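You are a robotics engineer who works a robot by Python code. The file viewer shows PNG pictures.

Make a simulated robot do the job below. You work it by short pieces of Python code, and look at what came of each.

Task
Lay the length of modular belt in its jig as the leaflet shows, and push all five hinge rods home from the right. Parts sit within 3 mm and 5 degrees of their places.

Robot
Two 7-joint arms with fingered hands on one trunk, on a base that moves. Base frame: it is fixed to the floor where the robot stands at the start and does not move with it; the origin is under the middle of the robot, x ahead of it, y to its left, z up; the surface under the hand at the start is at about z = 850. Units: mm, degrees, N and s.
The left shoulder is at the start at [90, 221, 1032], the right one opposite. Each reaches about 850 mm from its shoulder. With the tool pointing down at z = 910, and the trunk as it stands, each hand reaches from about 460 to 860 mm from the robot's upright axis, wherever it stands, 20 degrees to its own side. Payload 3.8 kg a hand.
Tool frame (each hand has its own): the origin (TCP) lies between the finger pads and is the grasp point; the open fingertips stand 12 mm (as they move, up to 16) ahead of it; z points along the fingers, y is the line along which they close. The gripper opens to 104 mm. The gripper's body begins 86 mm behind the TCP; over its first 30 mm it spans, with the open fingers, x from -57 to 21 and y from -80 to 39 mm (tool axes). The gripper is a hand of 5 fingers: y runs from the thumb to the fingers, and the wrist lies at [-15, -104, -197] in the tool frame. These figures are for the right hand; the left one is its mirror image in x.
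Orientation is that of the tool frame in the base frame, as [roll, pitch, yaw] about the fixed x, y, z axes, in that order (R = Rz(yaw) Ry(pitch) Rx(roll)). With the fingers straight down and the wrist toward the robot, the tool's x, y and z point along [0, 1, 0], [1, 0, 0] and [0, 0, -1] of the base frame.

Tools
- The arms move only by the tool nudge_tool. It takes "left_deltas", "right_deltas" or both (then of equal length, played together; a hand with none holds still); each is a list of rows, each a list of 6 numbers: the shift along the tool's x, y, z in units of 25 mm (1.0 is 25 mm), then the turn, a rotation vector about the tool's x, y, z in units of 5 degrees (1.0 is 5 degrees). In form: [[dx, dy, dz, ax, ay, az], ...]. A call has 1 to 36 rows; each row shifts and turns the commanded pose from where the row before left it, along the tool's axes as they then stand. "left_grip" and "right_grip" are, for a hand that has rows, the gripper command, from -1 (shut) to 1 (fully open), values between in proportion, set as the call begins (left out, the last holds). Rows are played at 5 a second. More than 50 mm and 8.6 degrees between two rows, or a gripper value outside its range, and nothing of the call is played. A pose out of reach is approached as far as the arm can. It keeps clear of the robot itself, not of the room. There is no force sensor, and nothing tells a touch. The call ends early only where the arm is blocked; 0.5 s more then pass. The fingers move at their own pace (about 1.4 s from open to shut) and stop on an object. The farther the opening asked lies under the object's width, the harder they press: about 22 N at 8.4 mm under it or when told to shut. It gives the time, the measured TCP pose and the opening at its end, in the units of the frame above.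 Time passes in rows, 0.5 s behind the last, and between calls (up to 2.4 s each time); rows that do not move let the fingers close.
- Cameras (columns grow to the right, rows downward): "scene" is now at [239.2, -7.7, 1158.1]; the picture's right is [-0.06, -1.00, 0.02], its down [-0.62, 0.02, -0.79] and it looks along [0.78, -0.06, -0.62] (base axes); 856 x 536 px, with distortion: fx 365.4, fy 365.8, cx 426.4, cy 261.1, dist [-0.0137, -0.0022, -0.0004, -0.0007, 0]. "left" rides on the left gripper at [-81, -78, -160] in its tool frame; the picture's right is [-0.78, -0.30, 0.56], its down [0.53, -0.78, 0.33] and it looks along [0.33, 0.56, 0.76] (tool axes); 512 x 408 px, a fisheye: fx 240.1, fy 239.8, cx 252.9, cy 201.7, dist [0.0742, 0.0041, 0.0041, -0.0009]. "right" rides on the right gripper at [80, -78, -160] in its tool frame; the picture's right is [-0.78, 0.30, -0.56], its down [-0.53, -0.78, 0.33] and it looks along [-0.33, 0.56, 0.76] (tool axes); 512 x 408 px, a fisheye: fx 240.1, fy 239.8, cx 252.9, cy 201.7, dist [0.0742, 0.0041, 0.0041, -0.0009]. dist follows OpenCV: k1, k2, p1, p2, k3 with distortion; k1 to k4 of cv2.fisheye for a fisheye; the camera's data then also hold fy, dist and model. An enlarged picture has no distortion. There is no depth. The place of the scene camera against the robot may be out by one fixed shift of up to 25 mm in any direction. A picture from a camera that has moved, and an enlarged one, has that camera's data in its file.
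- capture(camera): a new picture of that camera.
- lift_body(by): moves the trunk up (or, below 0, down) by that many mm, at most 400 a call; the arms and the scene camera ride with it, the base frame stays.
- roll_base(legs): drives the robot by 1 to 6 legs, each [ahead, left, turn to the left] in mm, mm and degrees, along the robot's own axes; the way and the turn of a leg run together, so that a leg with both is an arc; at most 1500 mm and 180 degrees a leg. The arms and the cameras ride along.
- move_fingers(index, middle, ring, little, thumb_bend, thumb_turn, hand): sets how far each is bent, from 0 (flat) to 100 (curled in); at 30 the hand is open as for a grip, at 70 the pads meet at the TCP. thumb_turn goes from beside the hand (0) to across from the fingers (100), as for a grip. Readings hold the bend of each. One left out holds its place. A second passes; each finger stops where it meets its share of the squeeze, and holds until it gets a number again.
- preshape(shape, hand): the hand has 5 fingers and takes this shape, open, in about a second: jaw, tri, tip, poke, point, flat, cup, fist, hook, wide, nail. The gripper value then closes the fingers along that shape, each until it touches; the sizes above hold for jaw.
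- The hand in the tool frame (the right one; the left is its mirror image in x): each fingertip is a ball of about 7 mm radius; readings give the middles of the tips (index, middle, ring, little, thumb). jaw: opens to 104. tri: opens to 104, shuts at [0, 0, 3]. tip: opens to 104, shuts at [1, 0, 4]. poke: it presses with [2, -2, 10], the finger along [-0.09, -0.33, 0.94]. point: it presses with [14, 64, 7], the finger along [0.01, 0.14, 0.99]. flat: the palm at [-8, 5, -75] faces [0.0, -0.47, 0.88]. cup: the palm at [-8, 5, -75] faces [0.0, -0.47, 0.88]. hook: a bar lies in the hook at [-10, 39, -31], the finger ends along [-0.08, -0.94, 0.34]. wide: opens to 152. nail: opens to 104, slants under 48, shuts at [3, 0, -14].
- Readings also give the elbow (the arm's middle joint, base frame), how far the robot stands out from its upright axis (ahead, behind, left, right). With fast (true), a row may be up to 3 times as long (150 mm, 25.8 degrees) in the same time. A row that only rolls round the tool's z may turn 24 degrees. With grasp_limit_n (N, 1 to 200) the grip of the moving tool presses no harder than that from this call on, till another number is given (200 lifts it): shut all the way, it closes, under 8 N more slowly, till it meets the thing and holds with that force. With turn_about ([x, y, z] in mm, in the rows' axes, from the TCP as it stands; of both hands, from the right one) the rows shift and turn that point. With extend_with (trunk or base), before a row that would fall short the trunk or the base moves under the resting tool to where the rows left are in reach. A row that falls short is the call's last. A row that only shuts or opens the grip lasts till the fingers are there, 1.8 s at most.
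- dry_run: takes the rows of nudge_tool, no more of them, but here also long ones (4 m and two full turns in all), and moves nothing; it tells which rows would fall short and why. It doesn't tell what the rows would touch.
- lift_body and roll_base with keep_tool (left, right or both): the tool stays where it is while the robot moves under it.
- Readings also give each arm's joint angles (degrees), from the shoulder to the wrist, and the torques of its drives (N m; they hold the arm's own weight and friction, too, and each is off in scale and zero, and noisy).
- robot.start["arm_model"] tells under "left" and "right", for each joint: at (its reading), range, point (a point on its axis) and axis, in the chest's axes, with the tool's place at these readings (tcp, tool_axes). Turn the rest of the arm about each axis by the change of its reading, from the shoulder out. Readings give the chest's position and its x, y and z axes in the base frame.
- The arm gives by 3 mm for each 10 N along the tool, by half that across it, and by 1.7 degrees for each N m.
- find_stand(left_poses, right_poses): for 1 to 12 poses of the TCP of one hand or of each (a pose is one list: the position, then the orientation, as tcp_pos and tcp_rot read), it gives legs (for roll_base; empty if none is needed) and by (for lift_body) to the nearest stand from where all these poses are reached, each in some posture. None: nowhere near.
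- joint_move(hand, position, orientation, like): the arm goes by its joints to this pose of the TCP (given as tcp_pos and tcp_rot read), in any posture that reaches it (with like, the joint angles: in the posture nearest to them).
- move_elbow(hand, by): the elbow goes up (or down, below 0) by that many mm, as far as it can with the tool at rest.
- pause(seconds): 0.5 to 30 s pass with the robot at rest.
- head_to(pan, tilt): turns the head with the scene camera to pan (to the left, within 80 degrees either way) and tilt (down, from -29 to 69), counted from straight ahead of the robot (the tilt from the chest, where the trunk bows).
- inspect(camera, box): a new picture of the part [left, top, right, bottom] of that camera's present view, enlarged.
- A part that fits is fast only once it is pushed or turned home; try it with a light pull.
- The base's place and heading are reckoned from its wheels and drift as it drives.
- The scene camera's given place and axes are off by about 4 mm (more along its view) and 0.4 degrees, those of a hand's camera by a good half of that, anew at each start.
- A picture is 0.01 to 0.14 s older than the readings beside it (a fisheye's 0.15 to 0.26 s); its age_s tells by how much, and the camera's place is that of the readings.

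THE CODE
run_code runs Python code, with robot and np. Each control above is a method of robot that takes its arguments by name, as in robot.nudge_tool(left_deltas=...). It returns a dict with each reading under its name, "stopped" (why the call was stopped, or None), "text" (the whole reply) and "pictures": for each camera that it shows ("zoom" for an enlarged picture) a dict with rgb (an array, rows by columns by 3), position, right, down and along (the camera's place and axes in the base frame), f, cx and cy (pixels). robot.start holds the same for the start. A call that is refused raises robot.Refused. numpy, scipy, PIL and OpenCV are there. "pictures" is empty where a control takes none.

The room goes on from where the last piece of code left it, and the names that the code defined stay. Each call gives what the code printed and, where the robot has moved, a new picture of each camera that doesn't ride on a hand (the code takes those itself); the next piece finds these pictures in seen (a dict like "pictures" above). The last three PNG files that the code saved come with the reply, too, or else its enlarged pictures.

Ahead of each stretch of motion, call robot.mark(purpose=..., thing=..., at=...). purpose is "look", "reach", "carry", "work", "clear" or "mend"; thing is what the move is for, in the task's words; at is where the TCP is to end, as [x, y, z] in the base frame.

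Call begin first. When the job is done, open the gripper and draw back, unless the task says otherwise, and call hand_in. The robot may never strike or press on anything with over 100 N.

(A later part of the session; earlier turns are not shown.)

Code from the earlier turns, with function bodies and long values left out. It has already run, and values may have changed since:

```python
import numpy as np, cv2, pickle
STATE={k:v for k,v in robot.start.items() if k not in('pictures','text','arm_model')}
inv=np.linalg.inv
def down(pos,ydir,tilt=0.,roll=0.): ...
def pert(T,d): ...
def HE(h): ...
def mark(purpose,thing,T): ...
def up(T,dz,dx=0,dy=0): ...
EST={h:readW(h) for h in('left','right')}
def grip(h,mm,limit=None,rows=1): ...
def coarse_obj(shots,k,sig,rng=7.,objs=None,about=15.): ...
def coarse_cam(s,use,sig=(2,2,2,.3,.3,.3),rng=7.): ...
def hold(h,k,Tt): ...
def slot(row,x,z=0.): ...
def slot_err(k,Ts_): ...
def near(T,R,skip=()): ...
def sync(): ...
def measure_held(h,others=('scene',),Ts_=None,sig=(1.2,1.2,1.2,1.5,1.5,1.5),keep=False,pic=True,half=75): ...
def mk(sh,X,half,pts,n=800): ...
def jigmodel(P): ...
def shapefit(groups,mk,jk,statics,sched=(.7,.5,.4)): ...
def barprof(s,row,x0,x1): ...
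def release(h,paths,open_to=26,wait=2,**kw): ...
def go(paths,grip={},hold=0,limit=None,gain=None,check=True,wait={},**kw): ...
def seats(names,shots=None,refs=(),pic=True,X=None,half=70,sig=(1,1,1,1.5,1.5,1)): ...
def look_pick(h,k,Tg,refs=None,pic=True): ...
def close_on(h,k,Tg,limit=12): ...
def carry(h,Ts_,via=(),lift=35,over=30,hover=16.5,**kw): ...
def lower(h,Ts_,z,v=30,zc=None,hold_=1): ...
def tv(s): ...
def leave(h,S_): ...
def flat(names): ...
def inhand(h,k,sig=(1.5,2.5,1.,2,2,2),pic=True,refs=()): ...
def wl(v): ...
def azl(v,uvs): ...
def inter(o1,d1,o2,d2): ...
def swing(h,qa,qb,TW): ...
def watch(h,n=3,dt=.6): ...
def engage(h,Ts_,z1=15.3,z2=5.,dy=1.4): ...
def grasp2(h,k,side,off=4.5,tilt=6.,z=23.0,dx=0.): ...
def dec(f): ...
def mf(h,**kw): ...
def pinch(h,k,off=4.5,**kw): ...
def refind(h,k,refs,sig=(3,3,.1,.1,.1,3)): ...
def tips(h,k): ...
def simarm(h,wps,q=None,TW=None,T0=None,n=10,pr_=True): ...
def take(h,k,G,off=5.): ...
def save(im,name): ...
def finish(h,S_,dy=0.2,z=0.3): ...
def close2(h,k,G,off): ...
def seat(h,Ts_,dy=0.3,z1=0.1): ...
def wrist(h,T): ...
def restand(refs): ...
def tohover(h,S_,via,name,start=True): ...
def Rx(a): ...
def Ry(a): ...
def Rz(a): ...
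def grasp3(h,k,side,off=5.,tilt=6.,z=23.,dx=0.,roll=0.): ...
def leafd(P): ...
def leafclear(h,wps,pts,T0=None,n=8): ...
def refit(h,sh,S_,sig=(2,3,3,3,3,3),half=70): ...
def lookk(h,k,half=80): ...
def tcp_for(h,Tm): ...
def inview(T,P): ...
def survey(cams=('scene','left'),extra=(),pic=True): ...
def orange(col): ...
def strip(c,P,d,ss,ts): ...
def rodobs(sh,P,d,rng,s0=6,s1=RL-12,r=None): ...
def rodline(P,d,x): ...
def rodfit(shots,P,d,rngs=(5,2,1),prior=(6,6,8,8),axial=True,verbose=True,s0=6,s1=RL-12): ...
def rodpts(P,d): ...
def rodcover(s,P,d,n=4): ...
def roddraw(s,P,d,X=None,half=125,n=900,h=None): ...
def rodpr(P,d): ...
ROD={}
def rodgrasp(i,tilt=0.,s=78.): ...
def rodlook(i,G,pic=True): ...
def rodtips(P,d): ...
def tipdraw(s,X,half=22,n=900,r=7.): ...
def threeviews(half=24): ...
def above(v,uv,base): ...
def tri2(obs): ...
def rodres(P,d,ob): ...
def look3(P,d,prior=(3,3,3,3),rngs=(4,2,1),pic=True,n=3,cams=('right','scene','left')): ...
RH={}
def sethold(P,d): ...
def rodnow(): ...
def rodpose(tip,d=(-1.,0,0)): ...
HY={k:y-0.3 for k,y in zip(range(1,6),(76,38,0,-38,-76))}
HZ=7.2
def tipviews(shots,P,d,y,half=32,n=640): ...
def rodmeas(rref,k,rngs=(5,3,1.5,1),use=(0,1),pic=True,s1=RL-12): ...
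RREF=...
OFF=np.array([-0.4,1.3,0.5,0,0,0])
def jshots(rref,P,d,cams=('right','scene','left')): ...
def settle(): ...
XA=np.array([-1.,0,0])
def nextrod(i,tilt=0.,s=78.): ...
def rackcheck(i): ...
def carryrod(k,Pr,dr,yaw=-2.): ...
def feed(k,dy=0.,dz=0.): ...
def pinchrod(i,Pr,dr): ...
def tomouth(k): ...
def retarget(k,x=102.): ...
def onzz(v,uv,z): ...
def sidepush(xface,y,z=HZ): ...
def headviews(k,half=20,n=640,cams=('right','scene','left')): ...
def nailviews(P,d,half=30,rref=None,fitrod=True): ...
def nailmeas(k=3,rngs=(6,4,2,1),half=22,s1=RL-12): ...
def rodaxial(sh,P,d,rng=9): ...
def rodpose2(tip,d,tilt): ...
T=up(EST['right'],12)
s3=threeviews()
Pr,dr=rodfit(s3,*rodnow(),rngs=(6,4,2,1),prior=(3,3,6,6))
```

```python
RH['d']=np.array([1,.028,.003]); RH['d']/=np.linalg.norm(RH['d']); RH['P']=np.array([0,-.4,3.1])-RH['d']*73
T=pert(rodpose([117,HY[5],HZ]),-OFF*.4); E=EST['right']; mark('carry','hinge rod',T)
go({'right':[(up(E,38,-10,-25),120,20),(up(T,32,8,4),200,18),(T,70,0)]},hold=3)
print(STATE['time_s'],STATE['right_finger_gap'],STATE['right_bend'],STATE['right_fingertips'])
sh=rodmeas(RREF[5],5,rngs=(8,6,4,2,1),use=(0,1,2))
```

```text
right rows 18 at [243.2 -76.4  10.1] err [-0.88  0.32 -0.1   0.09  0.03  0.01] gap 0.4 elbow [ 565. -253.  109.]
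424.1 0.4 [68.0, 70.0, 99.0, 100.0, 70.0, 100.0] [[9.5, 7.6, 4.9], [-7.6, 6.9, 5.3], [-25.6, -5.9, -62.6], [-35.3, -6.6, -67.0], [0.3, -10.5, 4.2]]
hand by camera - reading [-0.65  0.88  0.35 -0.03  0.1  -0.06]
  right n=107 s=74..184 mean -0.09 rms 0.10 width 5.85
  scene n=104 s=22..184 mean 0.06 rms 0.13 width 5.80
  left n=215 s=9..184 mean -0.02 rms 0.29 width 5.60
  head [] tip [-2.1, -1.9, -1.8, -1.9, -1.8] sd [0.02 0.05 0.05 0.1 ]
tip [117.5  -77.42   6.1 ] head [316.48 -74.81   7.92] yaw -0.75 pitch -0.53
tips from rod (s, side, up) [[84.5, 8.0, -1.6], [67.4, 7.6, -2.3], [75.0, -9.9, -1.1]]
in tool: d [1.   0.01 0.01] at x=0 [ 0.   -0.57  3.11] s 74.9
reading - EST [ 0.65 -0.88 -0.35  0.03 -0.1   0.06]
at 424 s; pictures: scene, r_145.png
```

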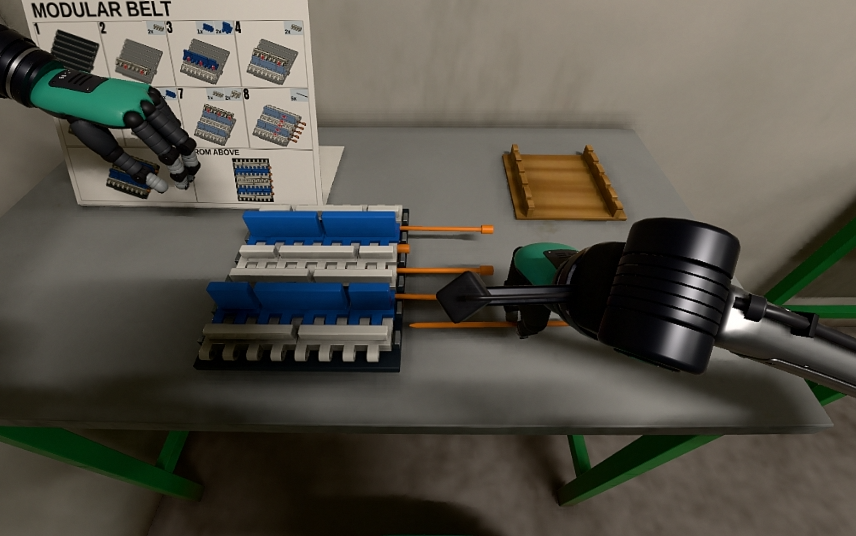

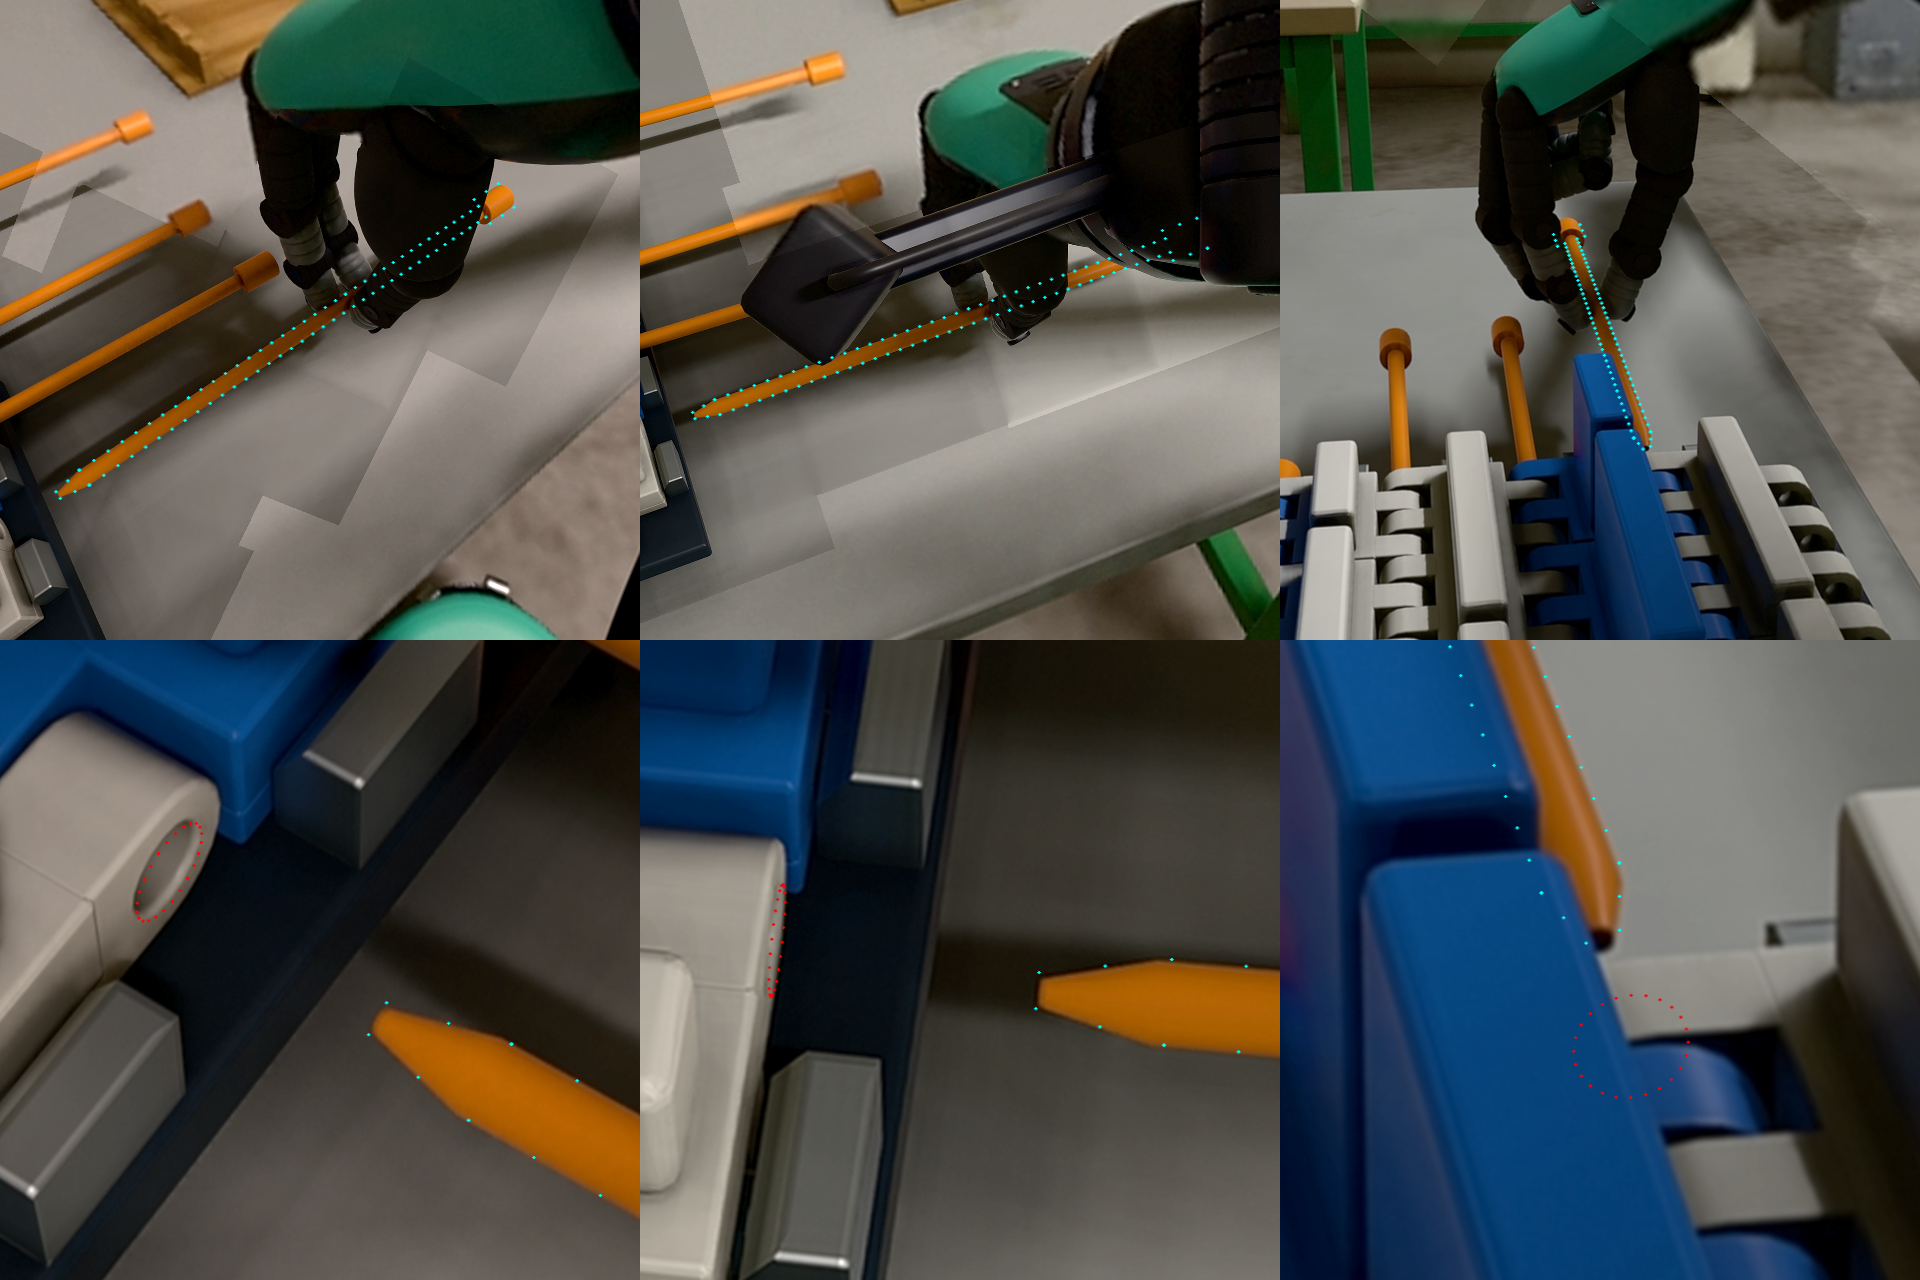

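```python
P,d=rodnow(); sethold(P+[0,-.2,.2],d); y=HY[5]
T=rodpose([84,y,HZ]); mark('work','hinge rod',T)
go({'right':[(rodpose([107,y,HZ]),22,3),(rodpose([94,y,HZ]),15,2),(T,20,0)]},hold=3)
print(STATE['time_s'],STATE['right_finger_gap'],STATE['right_bend'],STATE['right_fingertips'])
sh=rodmeas(RREF[5],5,rngs=(4,2,1),use=(0,1,2),s1=170)
```

```text
in tool: d [1.   0.01 0.01] at x=0 [ 0.   -0.77  2.91] s 74.9
right rows 14 at [208.2 -75.5  10.1] err [-1.22  0.54 -1.41 -0.11 -0.03 -0.09] gap 0.4 elbow [ 535. -233.   92.]
427.0 0.4 [68.0, 70.0, 99.0, 100.0, 70.0, 100.0] [[9.5, 7.6, 4.9], [-7.6, 6.9, 5.3], [-25.6, -5.9, -62.6], [-35.3, -6.6, -67.0], [0.3, -10.5, 4.2]]
hand by camera - reading [ 0.53 -0.22  0.78  0.15  0.09 -0.13]
  right n=97 s=77..167 mean 0.02 rms 0.08 width 5.94
  scene n=98 s=42..167 mean -0.04 rms 0.12 width 5.93
  left n=137 s=12..84 mean -0.02 rms 0.31 width 5.90
  head [] tip [] sd [0.05 0.11 0.1  0.19]
tip [ 83.3  -75.65   6.9 ] head [282.3  -75.69   6.24] yaw 0.01 pitch 0.19
tips from rod (s, side, up) [[84.5, 8.0, -1.8], [67.4, 7.4, -2.4], [75.1, -10.0, -1.2]]
in tool: d [1.   0.01 0.01] at x=0 [ 0.   -0.46  2.99] s 74.9
reading - EST [-0.53  0.22 -0.78 -0.15 -0.09  0.13]
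at 427 s; pictures: scene, r_146.png
```

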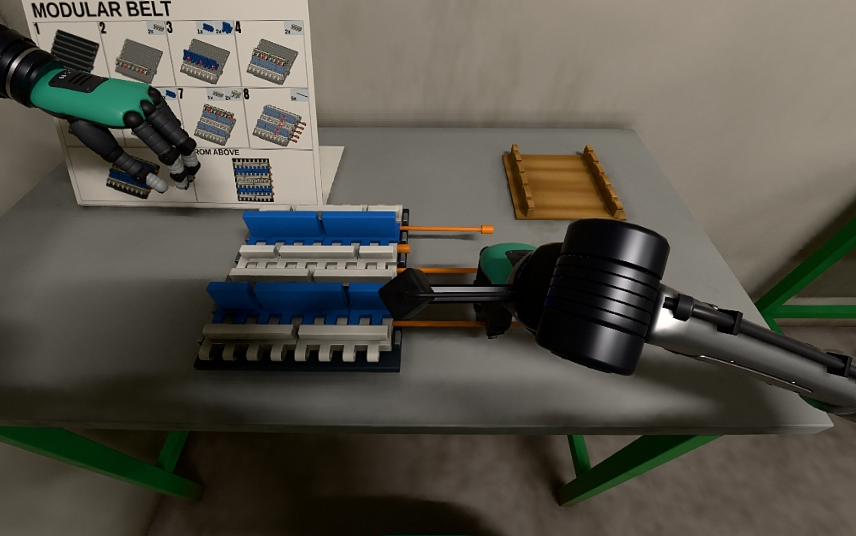

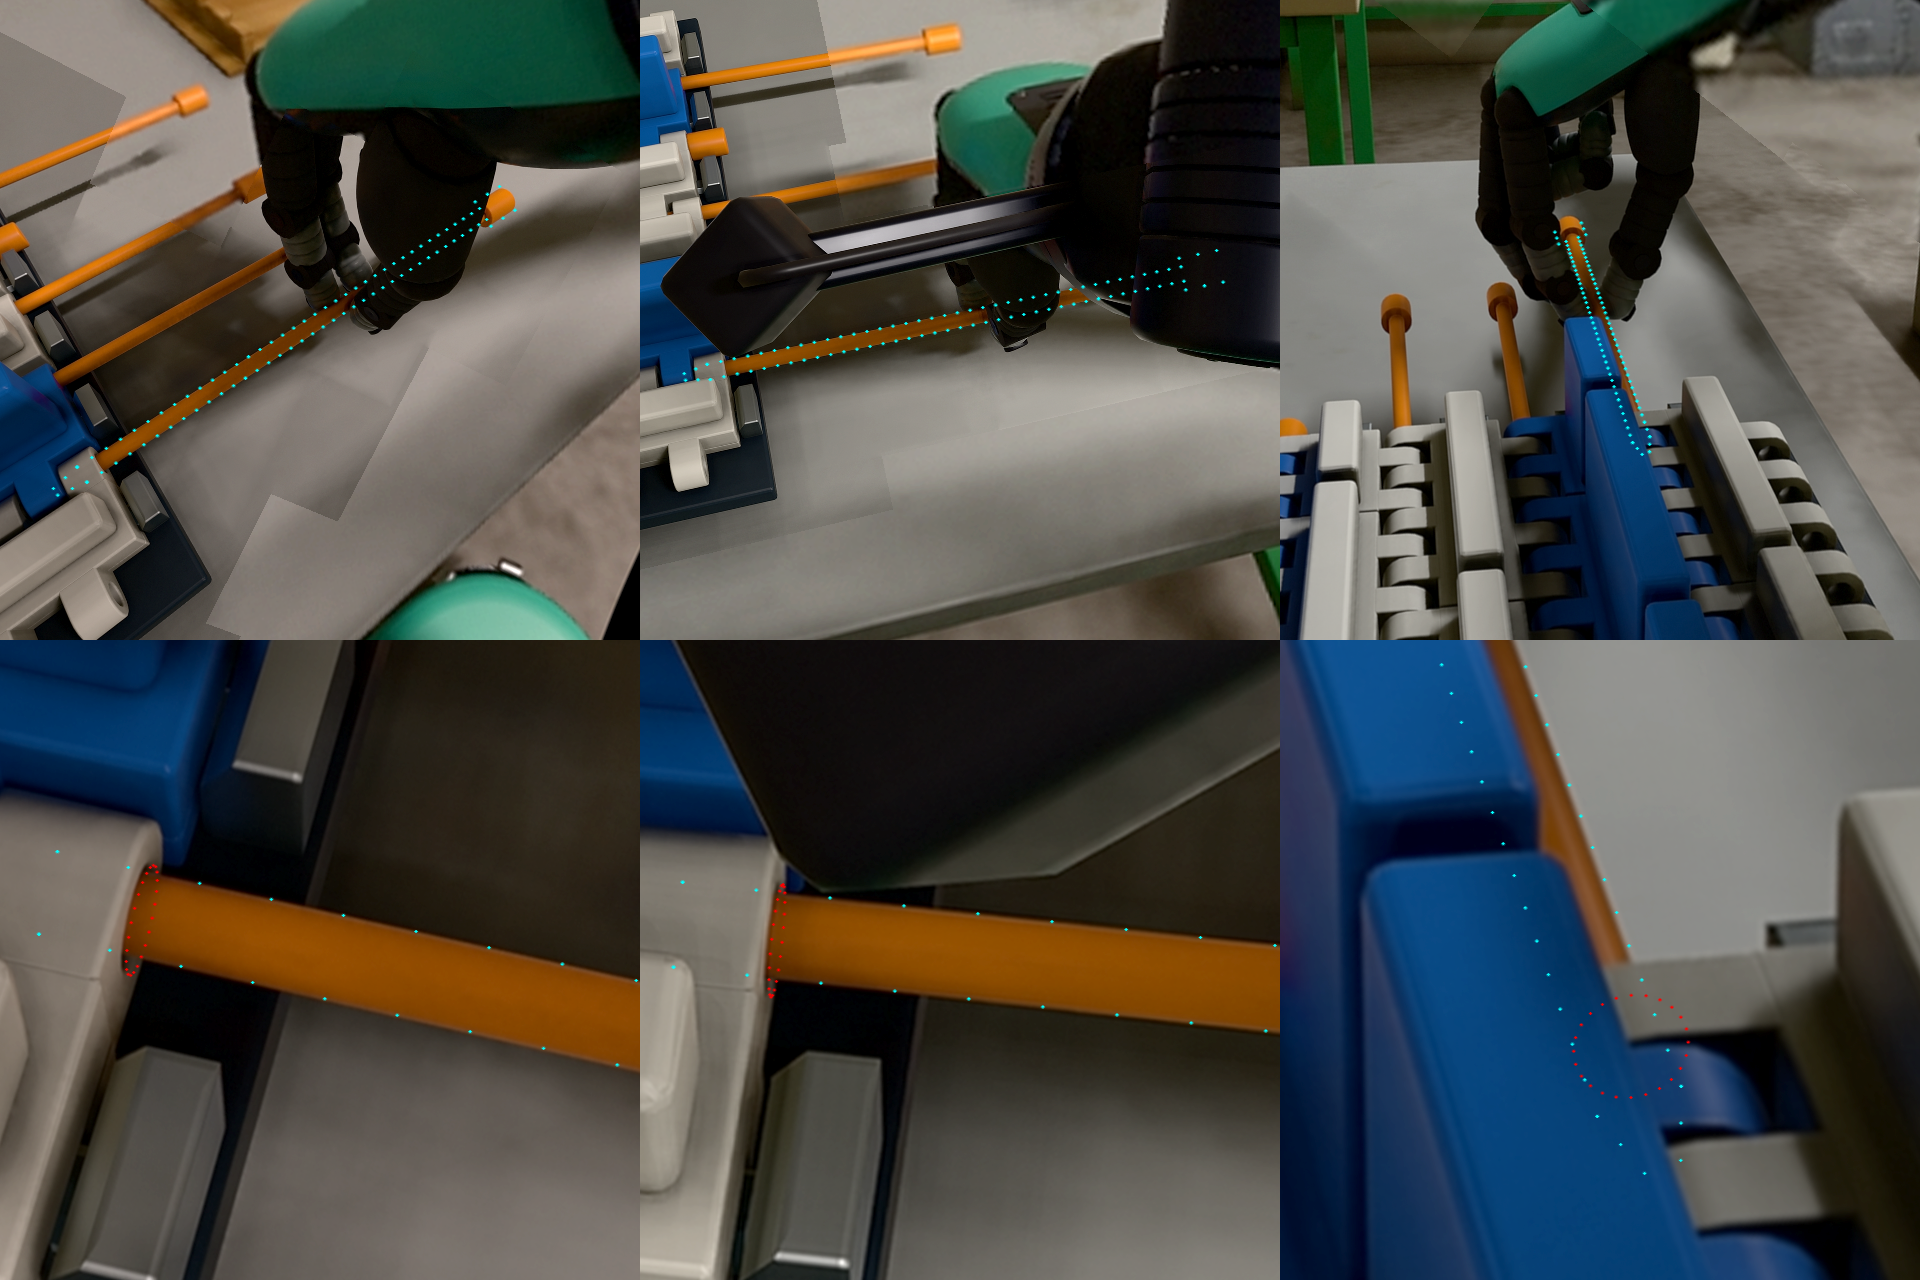

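```python
T=rodpose([9,y,HZ]); mark('work','hinge rod',T); print(T[:3,3])
go({'right':[(rodpose([72,y,HZ]),22,3),(T,36,0)]},hold=3)
print(STATE['time_s'],STATE['right_finger_gap'],STATE['right_bend'],STATE['right_fingertips'])
sh=rodmeas(RREF[5],5,rngs=(4,2,1),use=(0,1,2),s1=104)
```

```text
[133.17 -75.84  10.19]
right rows 16 at [133.2 -75.8  10.2] err [ 0.78 -0.56 -0.69 -0.11  0.1   0.12] gap 0.4 elbow [ 457. -195.   81.]
430.3 0.4 [68.0, 70.0, 99.0, 100.0, 70.0, 100.0] [[9.5, 7.6, 4.9], [-7.6, 6.9, 5.3], [-25.6, -5.9, -62.6], [-35.3, -6.6, -67.0], [0.3, -10.5, 4.2]]
hand by camera - reading [-0.91  0.63  0.19  0.2   0.11 -0.12]
  right n=38 s=77..102 mean -0.00 rms 0.20 width 5.52
  scene none
  left n=32 s=12..92 mean 0.01 rms 0.18 width 5.89
  head [[0.4, 15.9]] tip [] sd [0.03 0.07 0.24 0.57]
tip [  8.62 -81.19  15.91] head [207.33 -75.71   6.64] yaw -1.58 pitch 2.67
tips from rod (s, side, up) [[83.5, 9.8, -5.6], [66.4, 8.8, -5.5], [74.7, -8.5, -4.6]]
in tool: d [ 1.   -0.02 -0.03] at x=0 [ 0.   -1.99 -0.42] s 74.4
reading - EST [ 0.91 -0.63 -0.19 -0.2  -0.11  0.12]
at 430 s; pictures: scene, r_147.png
```

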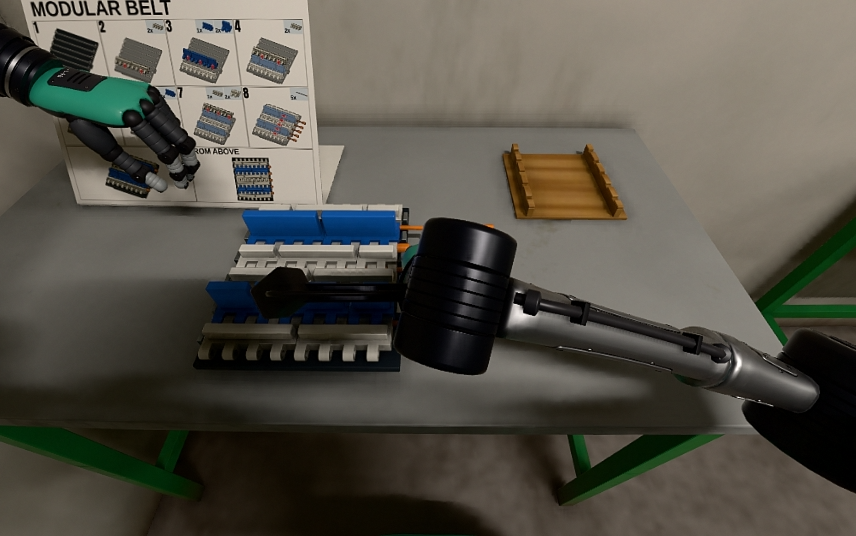

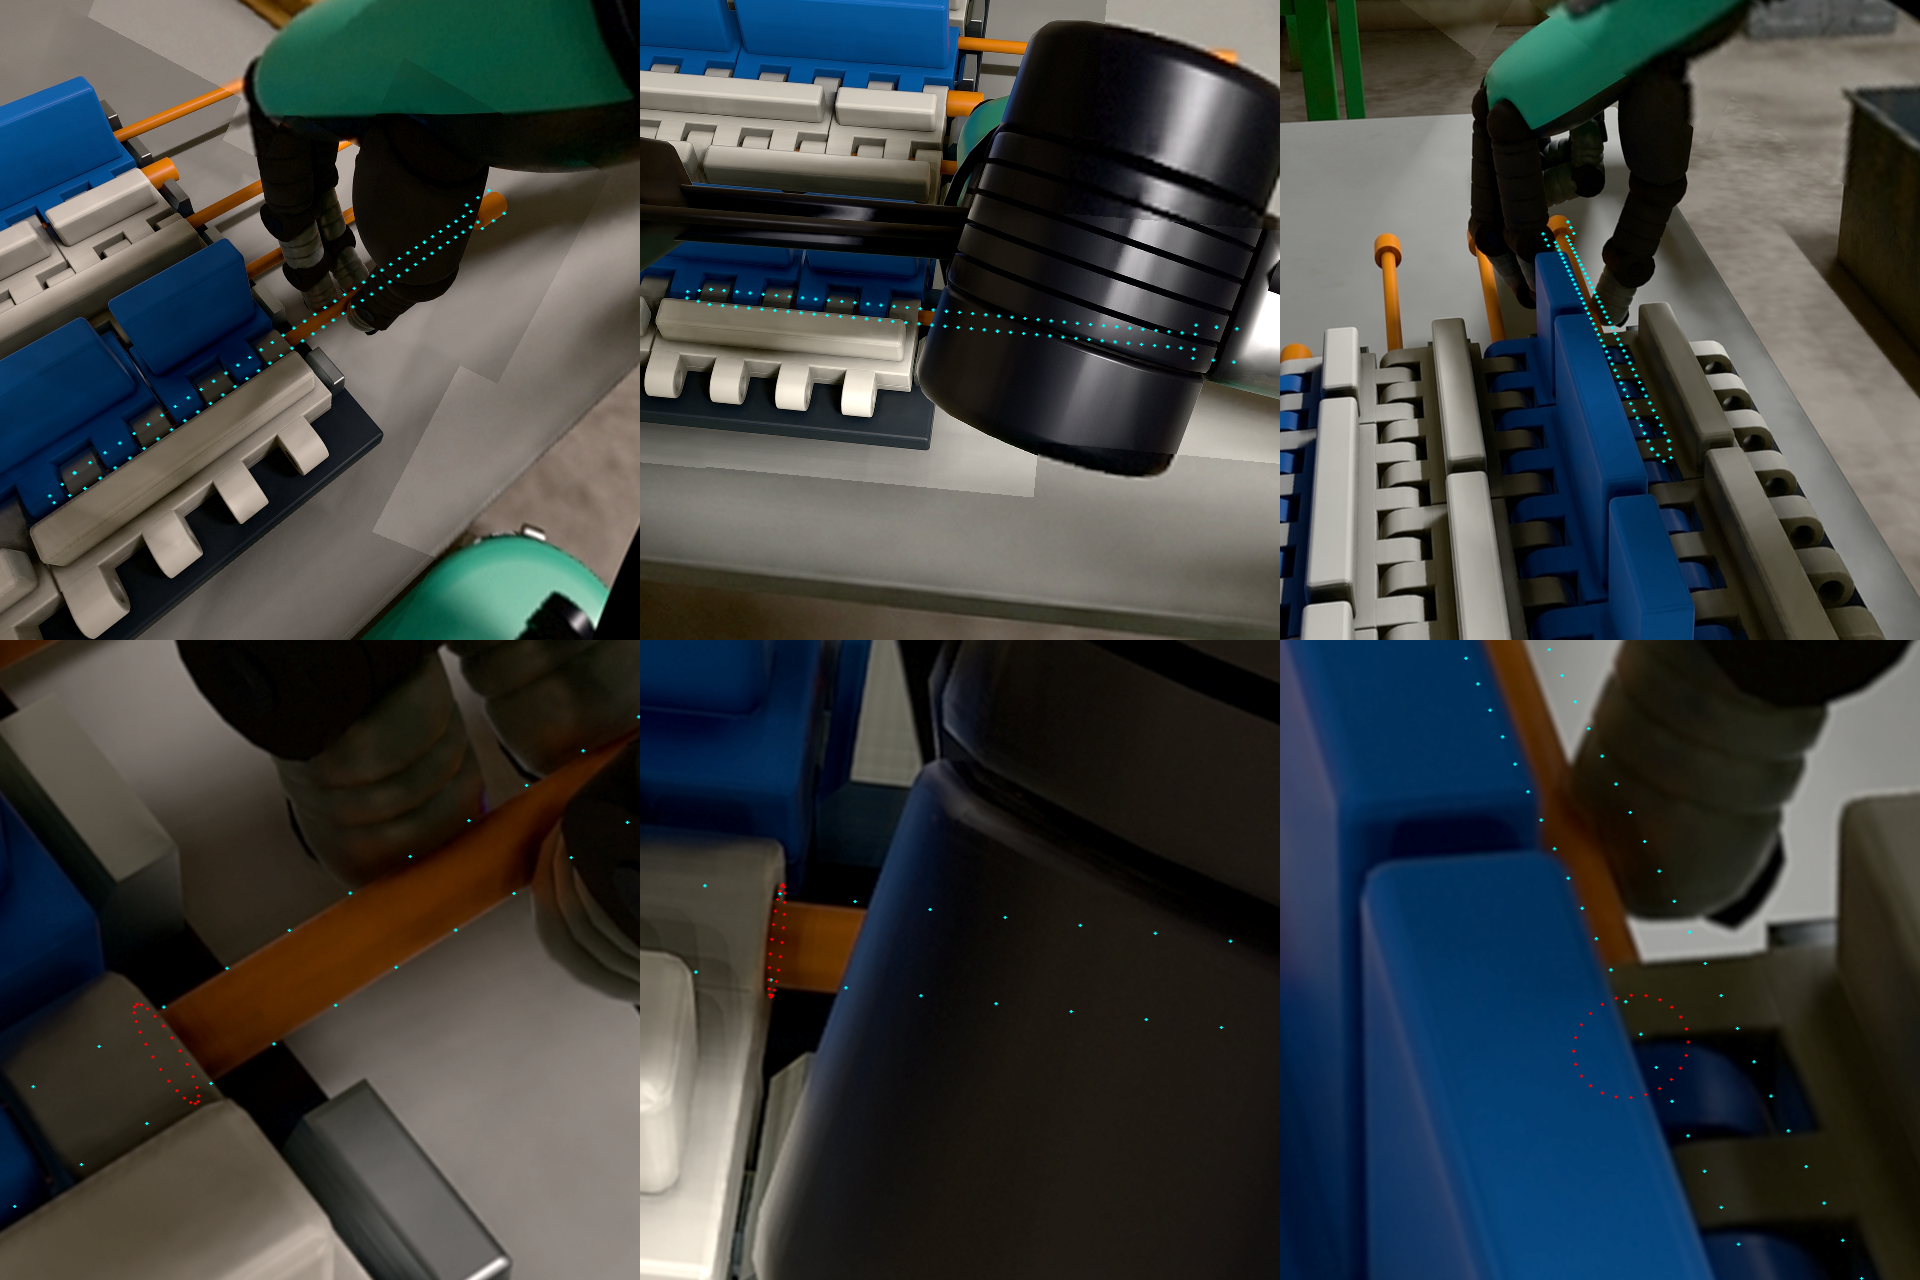

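```python
BALL=np.array([8.3,4.7,4.0]); FOFF=6.9
Rp=down([0,0,0],90,0,12); 
if Rp[0,2]>0: Rp=down([0,0,0],90,0,-12)
print(Rp[:3,:3].round(2))
def pushpose(xend,y,z=HZ):
    T=Rp.copy(); T[:3,3]=np.array([xend+FOFF,y,z])-Rp[:3,:3]@BALL; return T
E=EST['right']; A=up(E,23,10,0); mark('clear','hinge rod',A)
go({'right':[(up(E,12,1,0),50,4),(A,80,0)]},grip={'right':15},wait={'right':2})
y=HY[5]; B=pushpose(99.3+16+3,y); mark('work','hinge rod',B); print(B[:3,3])
go({'right':[(pushpose(233,y,30),110,12),(pushpose(233,y,6.5),50,5),(pushpose(218,y,6.5),28,3),(B,48,0)]},grip={'right':0},limit=5,hold=3)
print(STATE['time_s'],STATE['right_bend'],STATE['right_fingertips'])
sh=headviews(5)
```

```text
[[-0.98  0.   -0.21]
 [ 0.    1.    0.  ]
 [ 0.21  0.   -0.98]]
right rows 6 at [143.  -75.8  32.7] err [ 0.47  1.21  0.11 -0.2  -0.11  0.12] gap 14.5 elbow [ 457. -191.   87.]
[134.15 -81.     9.39]
Traceback (most recent call last):
  File "code268", line 10, in <module>
    go({'right':[(pushpose(233,y,30),110,12),(pushpose(233,y,6.5),50,5),(pushpose(218,y,6.5),28,3),(B,48,0)]},grip={'right':0},limit=5,hold=3)
    ~~^^^^^^^^^^^^^^^^^^^^^^^^^^^^^^^^^^^^^^^^^^^^^^^^^^^^^^^^^^^^^^^^^^^^^^^^^^^^^^^^^^^^^^^^^^^^^^^^^^^^^^^^^^^^^^^^^^^^^^^^^^^^^^^^^^^^^^^^
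RuntimeError: right hand would fall short: row 5, 6 (row 5: joint 4 at its end (1 is at the shoulder); short by 16.0 mm and 2.0 degrees; another posture of the arm reaches the last pose; with extend_with the robot looks for a place from which the rows are in reach)
at 433 s; pictures: scene
```

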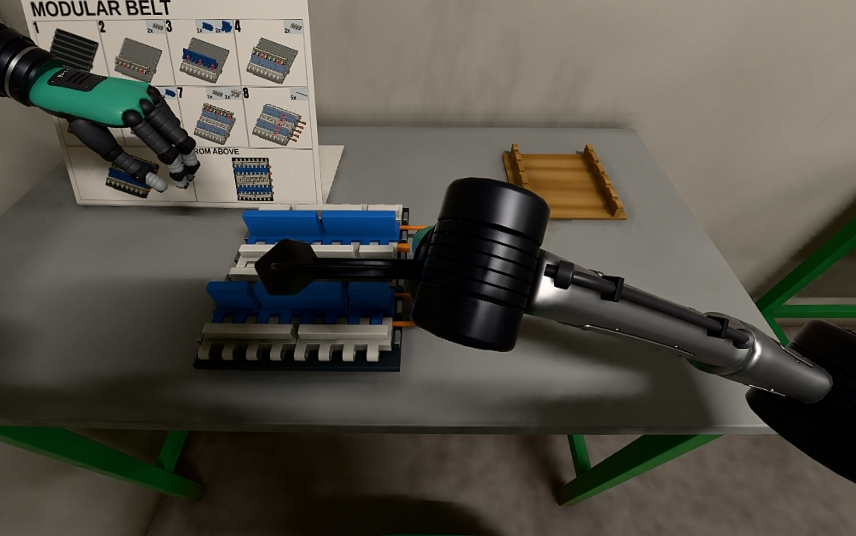

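```python
SG_=1 if down([0,0,0],90,0,12)[0,2]<0 else -1
def pushpose(xend,y,z=HZ,roll=10.):
    T=down([0,0,0],90,0,SG_*roll); T[:3,3]=np.array([xend+FOFF,y,z])-T[:3,:3]@BALL; return T
y=HY[5]; B=pushpose(99.3+16+3,y); mark('work','hinge rod',B); print(B[:3,3])
go({'right':[(pushpose(232,y,28,0),110,12),(pushpose(232,y,6.5,0),50,5),(pushpose(218,y,6.5,0),28,3),(pushpose(150,y,7.,10),48,5),(B,45,0)]},grip={'right':0},limit=5,hold=3)
print(STATE['time_s'],STATE['right_bend'],STATE['right_fingertips'])
sh=headviews(5)
```

```text
[134.07 -81.     9.7 ]
right rows 24 at [134.1 -81.    9.7] err [ 1.56  0.21  0.5  -0.39 -0.7  -0.02] gap 0.1 elbow [ 482. -220.   70.]
437.8 [70.0, 71.0, 100.0, 100.0, 70.0, 100.0] [[8.9, 2.4, 3.5], [-9.3, 3.1, 1.9], [-25.1, -5.1, -65.1], [-37.0, -5.5, -69.3], [0.3, -5.0, 3.3]]
hand by camera [134.97 -80.64  10.05] reading [135.63 -80.79  10.2 ]
at 438 s; pictures: scene, hd_148.png
```

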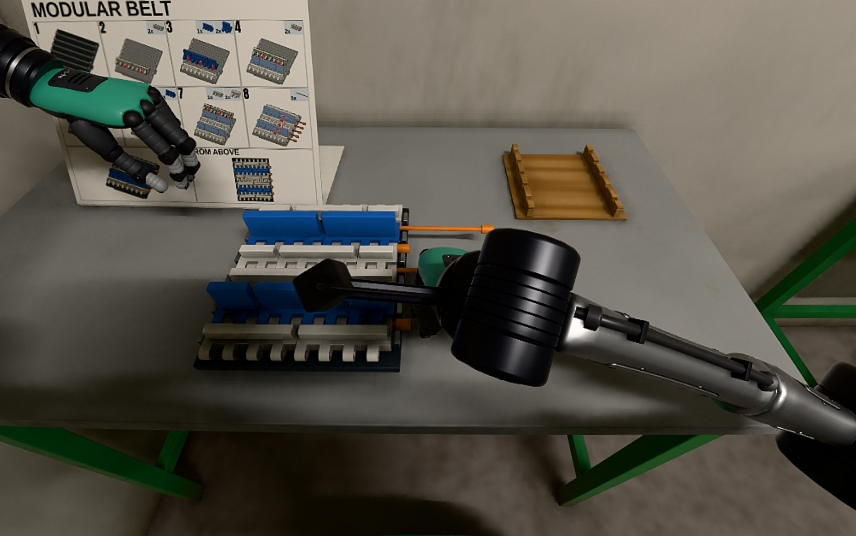

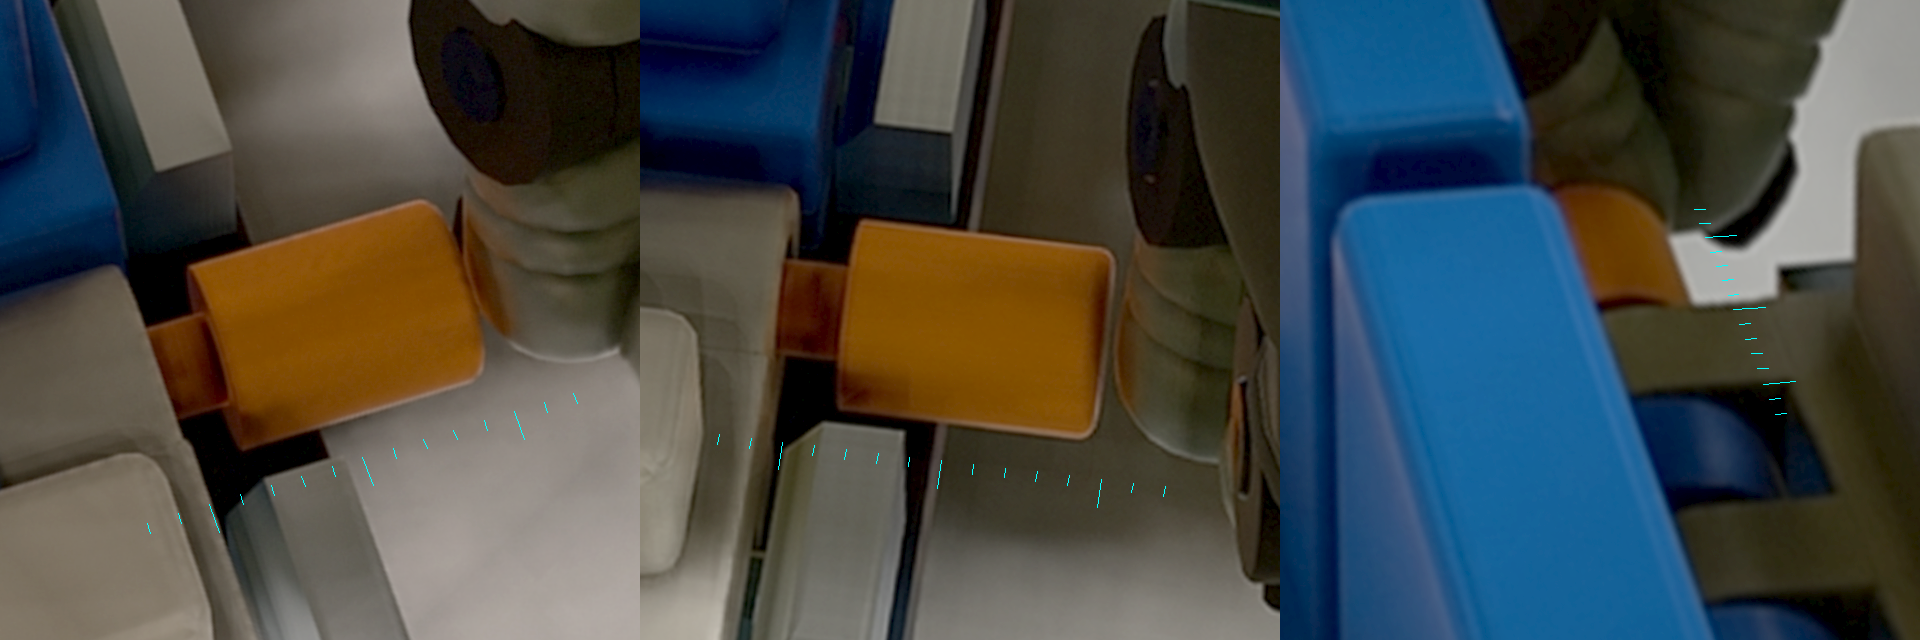

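```python
EST['right']=sh[0].T@inv(HE('right'))
T=up(EST['right'],0,-4.7,0); mark('work','hinge rod',T)
go({'right':[(T,10,0)]},hold=3)
sh=headviews(5)
```

```text
right rows 8 at [130.3 -80.6  10.1] err [-0.15 -1.    0.15 -0.06 -0.24 -0.2 ] gap 0.1 elbow [ 477. -216.   66.]
hand by camera [130.24 -81.     9.67] reading [130.12 -81.64  10.2 ]
at 440 s; pictures: scene, hd_149.png
```

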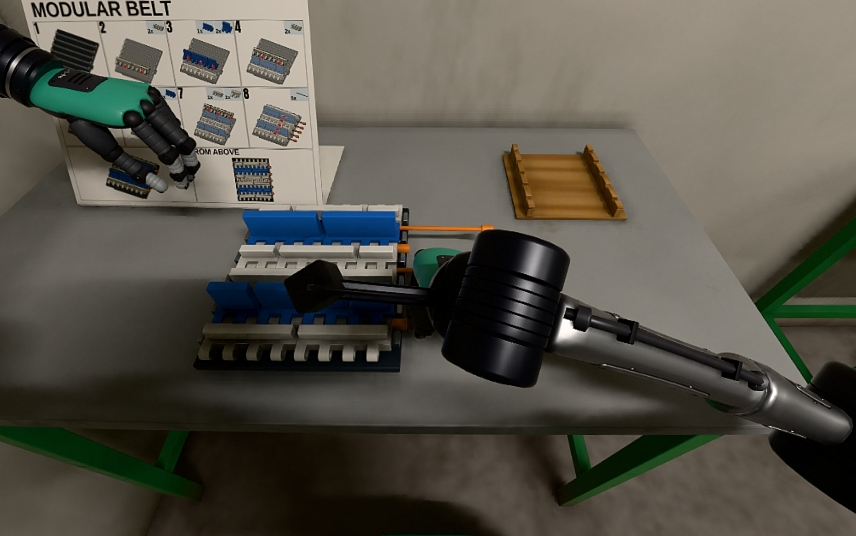

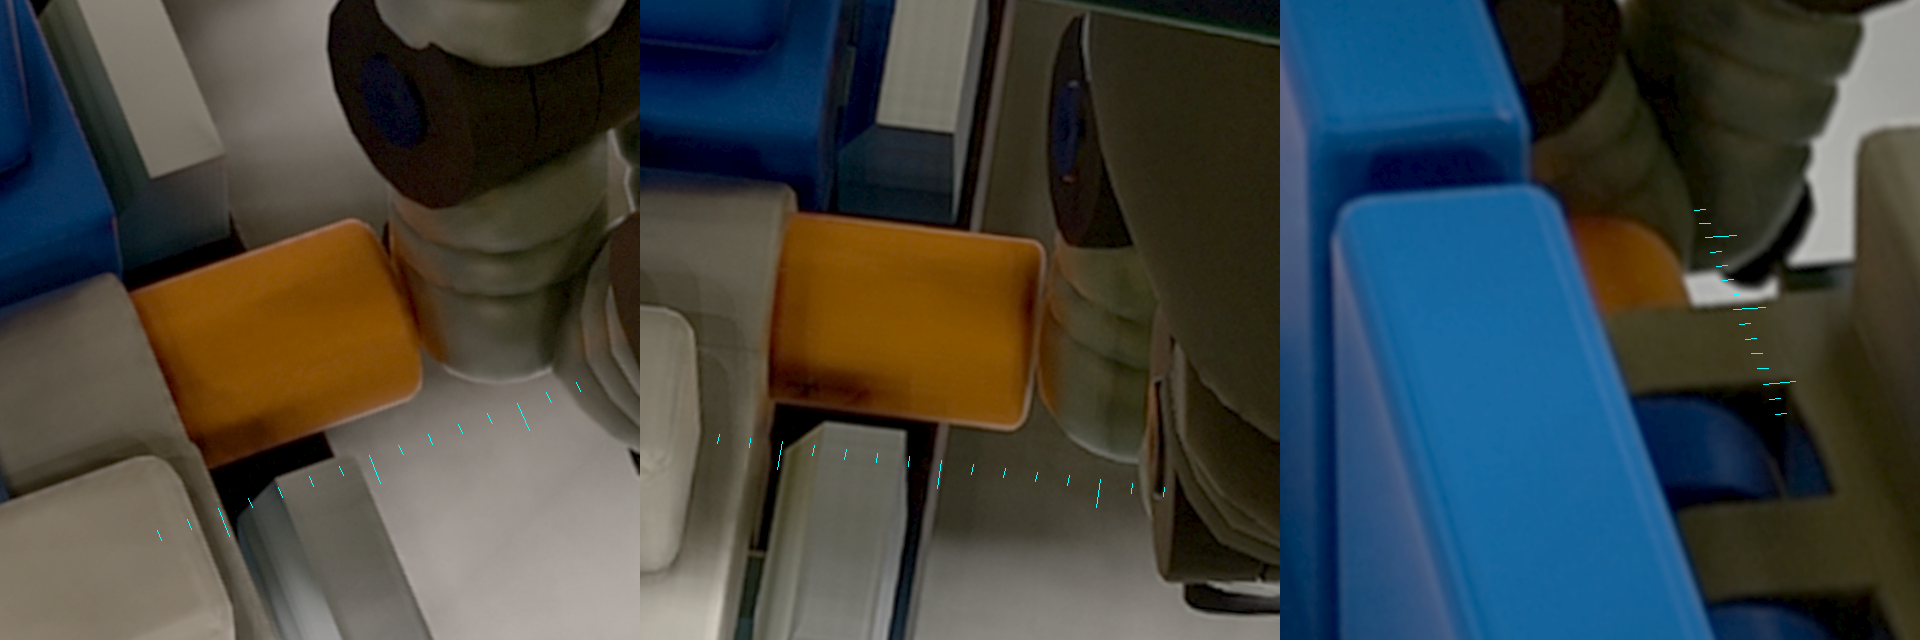

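```python
BALL=np.array([8.8,2.8,3.6]); FOFF=130.24-99.1-16+ (Rp[:3,:3]*0+down([0,0,0],90,0,SG_*10)[:3,:3])[0]@BALL; print(FOFF)
FACE={1:98.7,2:99.4,3:99.1,4:99.5,5:99.2}; HEND={1:229.5,3:219.5,4:227.}
def pushrod(k,yfrom):
    EST['right']=sh[0].T@inv(HE('right')); y=HY[k]; x0=HEND[k]+7
    A=pushpose(x0+3,yfrom,HZ,0); B=pushpose(FACE[k]+16+2.5,y); mark('reach','hinge rod',pushpose(x0,y,6.2,0))
    go({'right':[(pushpose(160,yfrom,HZ,8),130,10),(A,140,9),(pushpose(x0,y,6.2,0),90,0)]})
    mark('work','hinge rod',B)
    go({'right':[(pushpose(HEND[k]-6,y,6.2,0),28,3),(pushpose(150,y,7.,10),50,5),(pushpose(FACE[k]+26,y),50,2),(B,25,0)]},hold=3)
    print(STATE['time_s'],STATE['right_bend'],STATE['right_fingertips'])
    return headviews(k)
sh=pushrod(4,HY[5])
```

```text
5.848558333891633
right rows 8 at [248.6 -41.1   9.8] err [ 0.66 -1.27  0.7   0.1   0.2  -0.19] gap 0.1 elbow [ 560. -252.  109.]
right rows 18 at [133.1 -41.1   9.2] err [ 0.19  0.26 -2.62  0.2  -0.2  -0.22] gap 0.1 elbow [ 477. -212.   72.]
445.3 [70.0, 71.0, 100.0, 100.0, 70.0, 100.0] [[8.9, 2.4, 3.5], [-9.3, 3.1, 1.9], [-25.1, -5.1, -65.1], [-37.0, -5.5, -69.3], [0.3, -5.0, 3.3]]
hand by camera [132.88 -40.53   7.52] reading [133.33 -40.84   6.6 ]
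at 445 s; pictures: scene, hd_150.png
```

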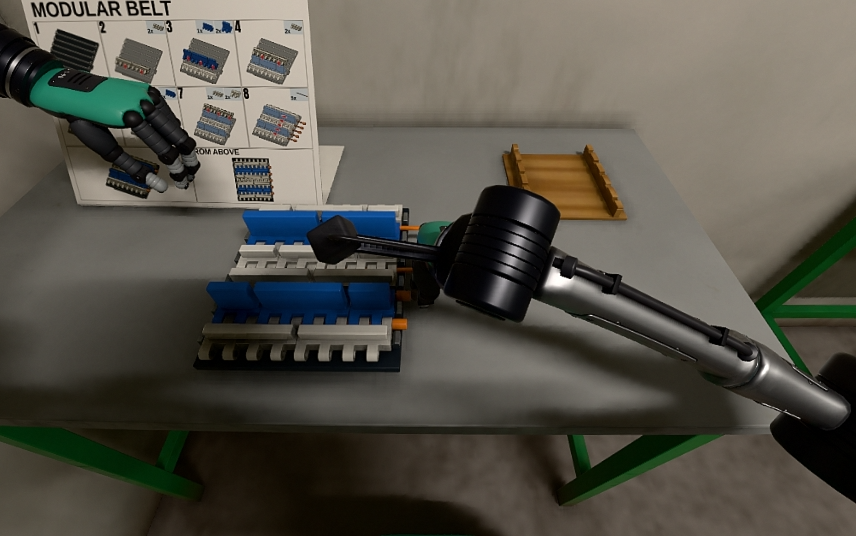

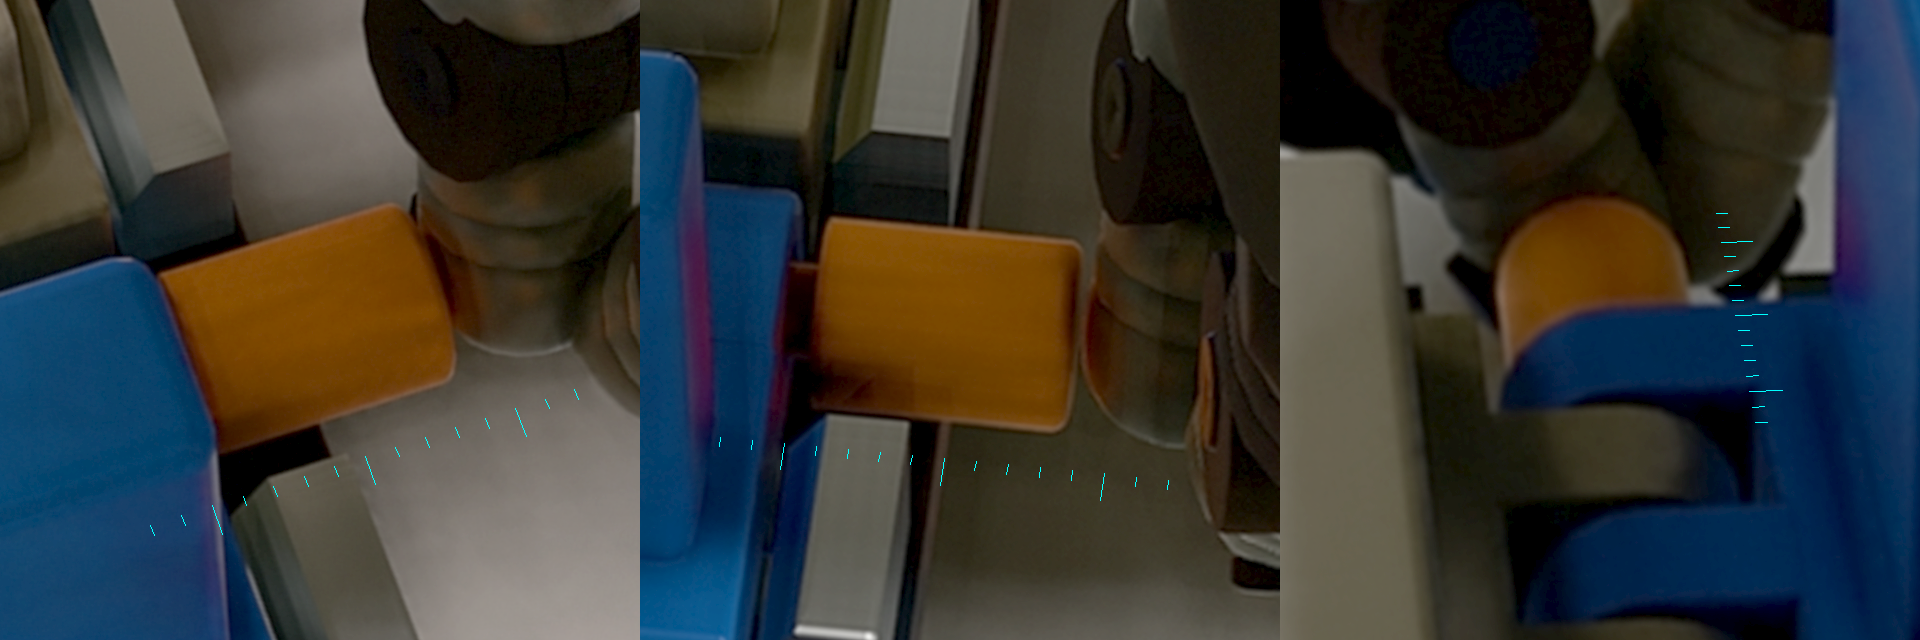

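```python
def last(k,dx):
    EST['right']=sh[0].T@inv(HE('right')); T=up(EST['right'],0,-dx,0); mark('work','hinge rod',T)
    go({'right':[(T,8,0)]},hold=3); return headviews(k)
sh=last(4,2.3)
```

```text
right rows 6 at [130.6 -40.5   7.5] err [ 0.49  0.14  1.18 -0.05 -0.11 -0.15] gap 0.1 elbow [ 477. -211.   72.]
hand by camera [130.32 -40.17   8.59] reading [131.07 -40.4    8.7 ]
at 447 s; pictures: scene, hd_151.png
```

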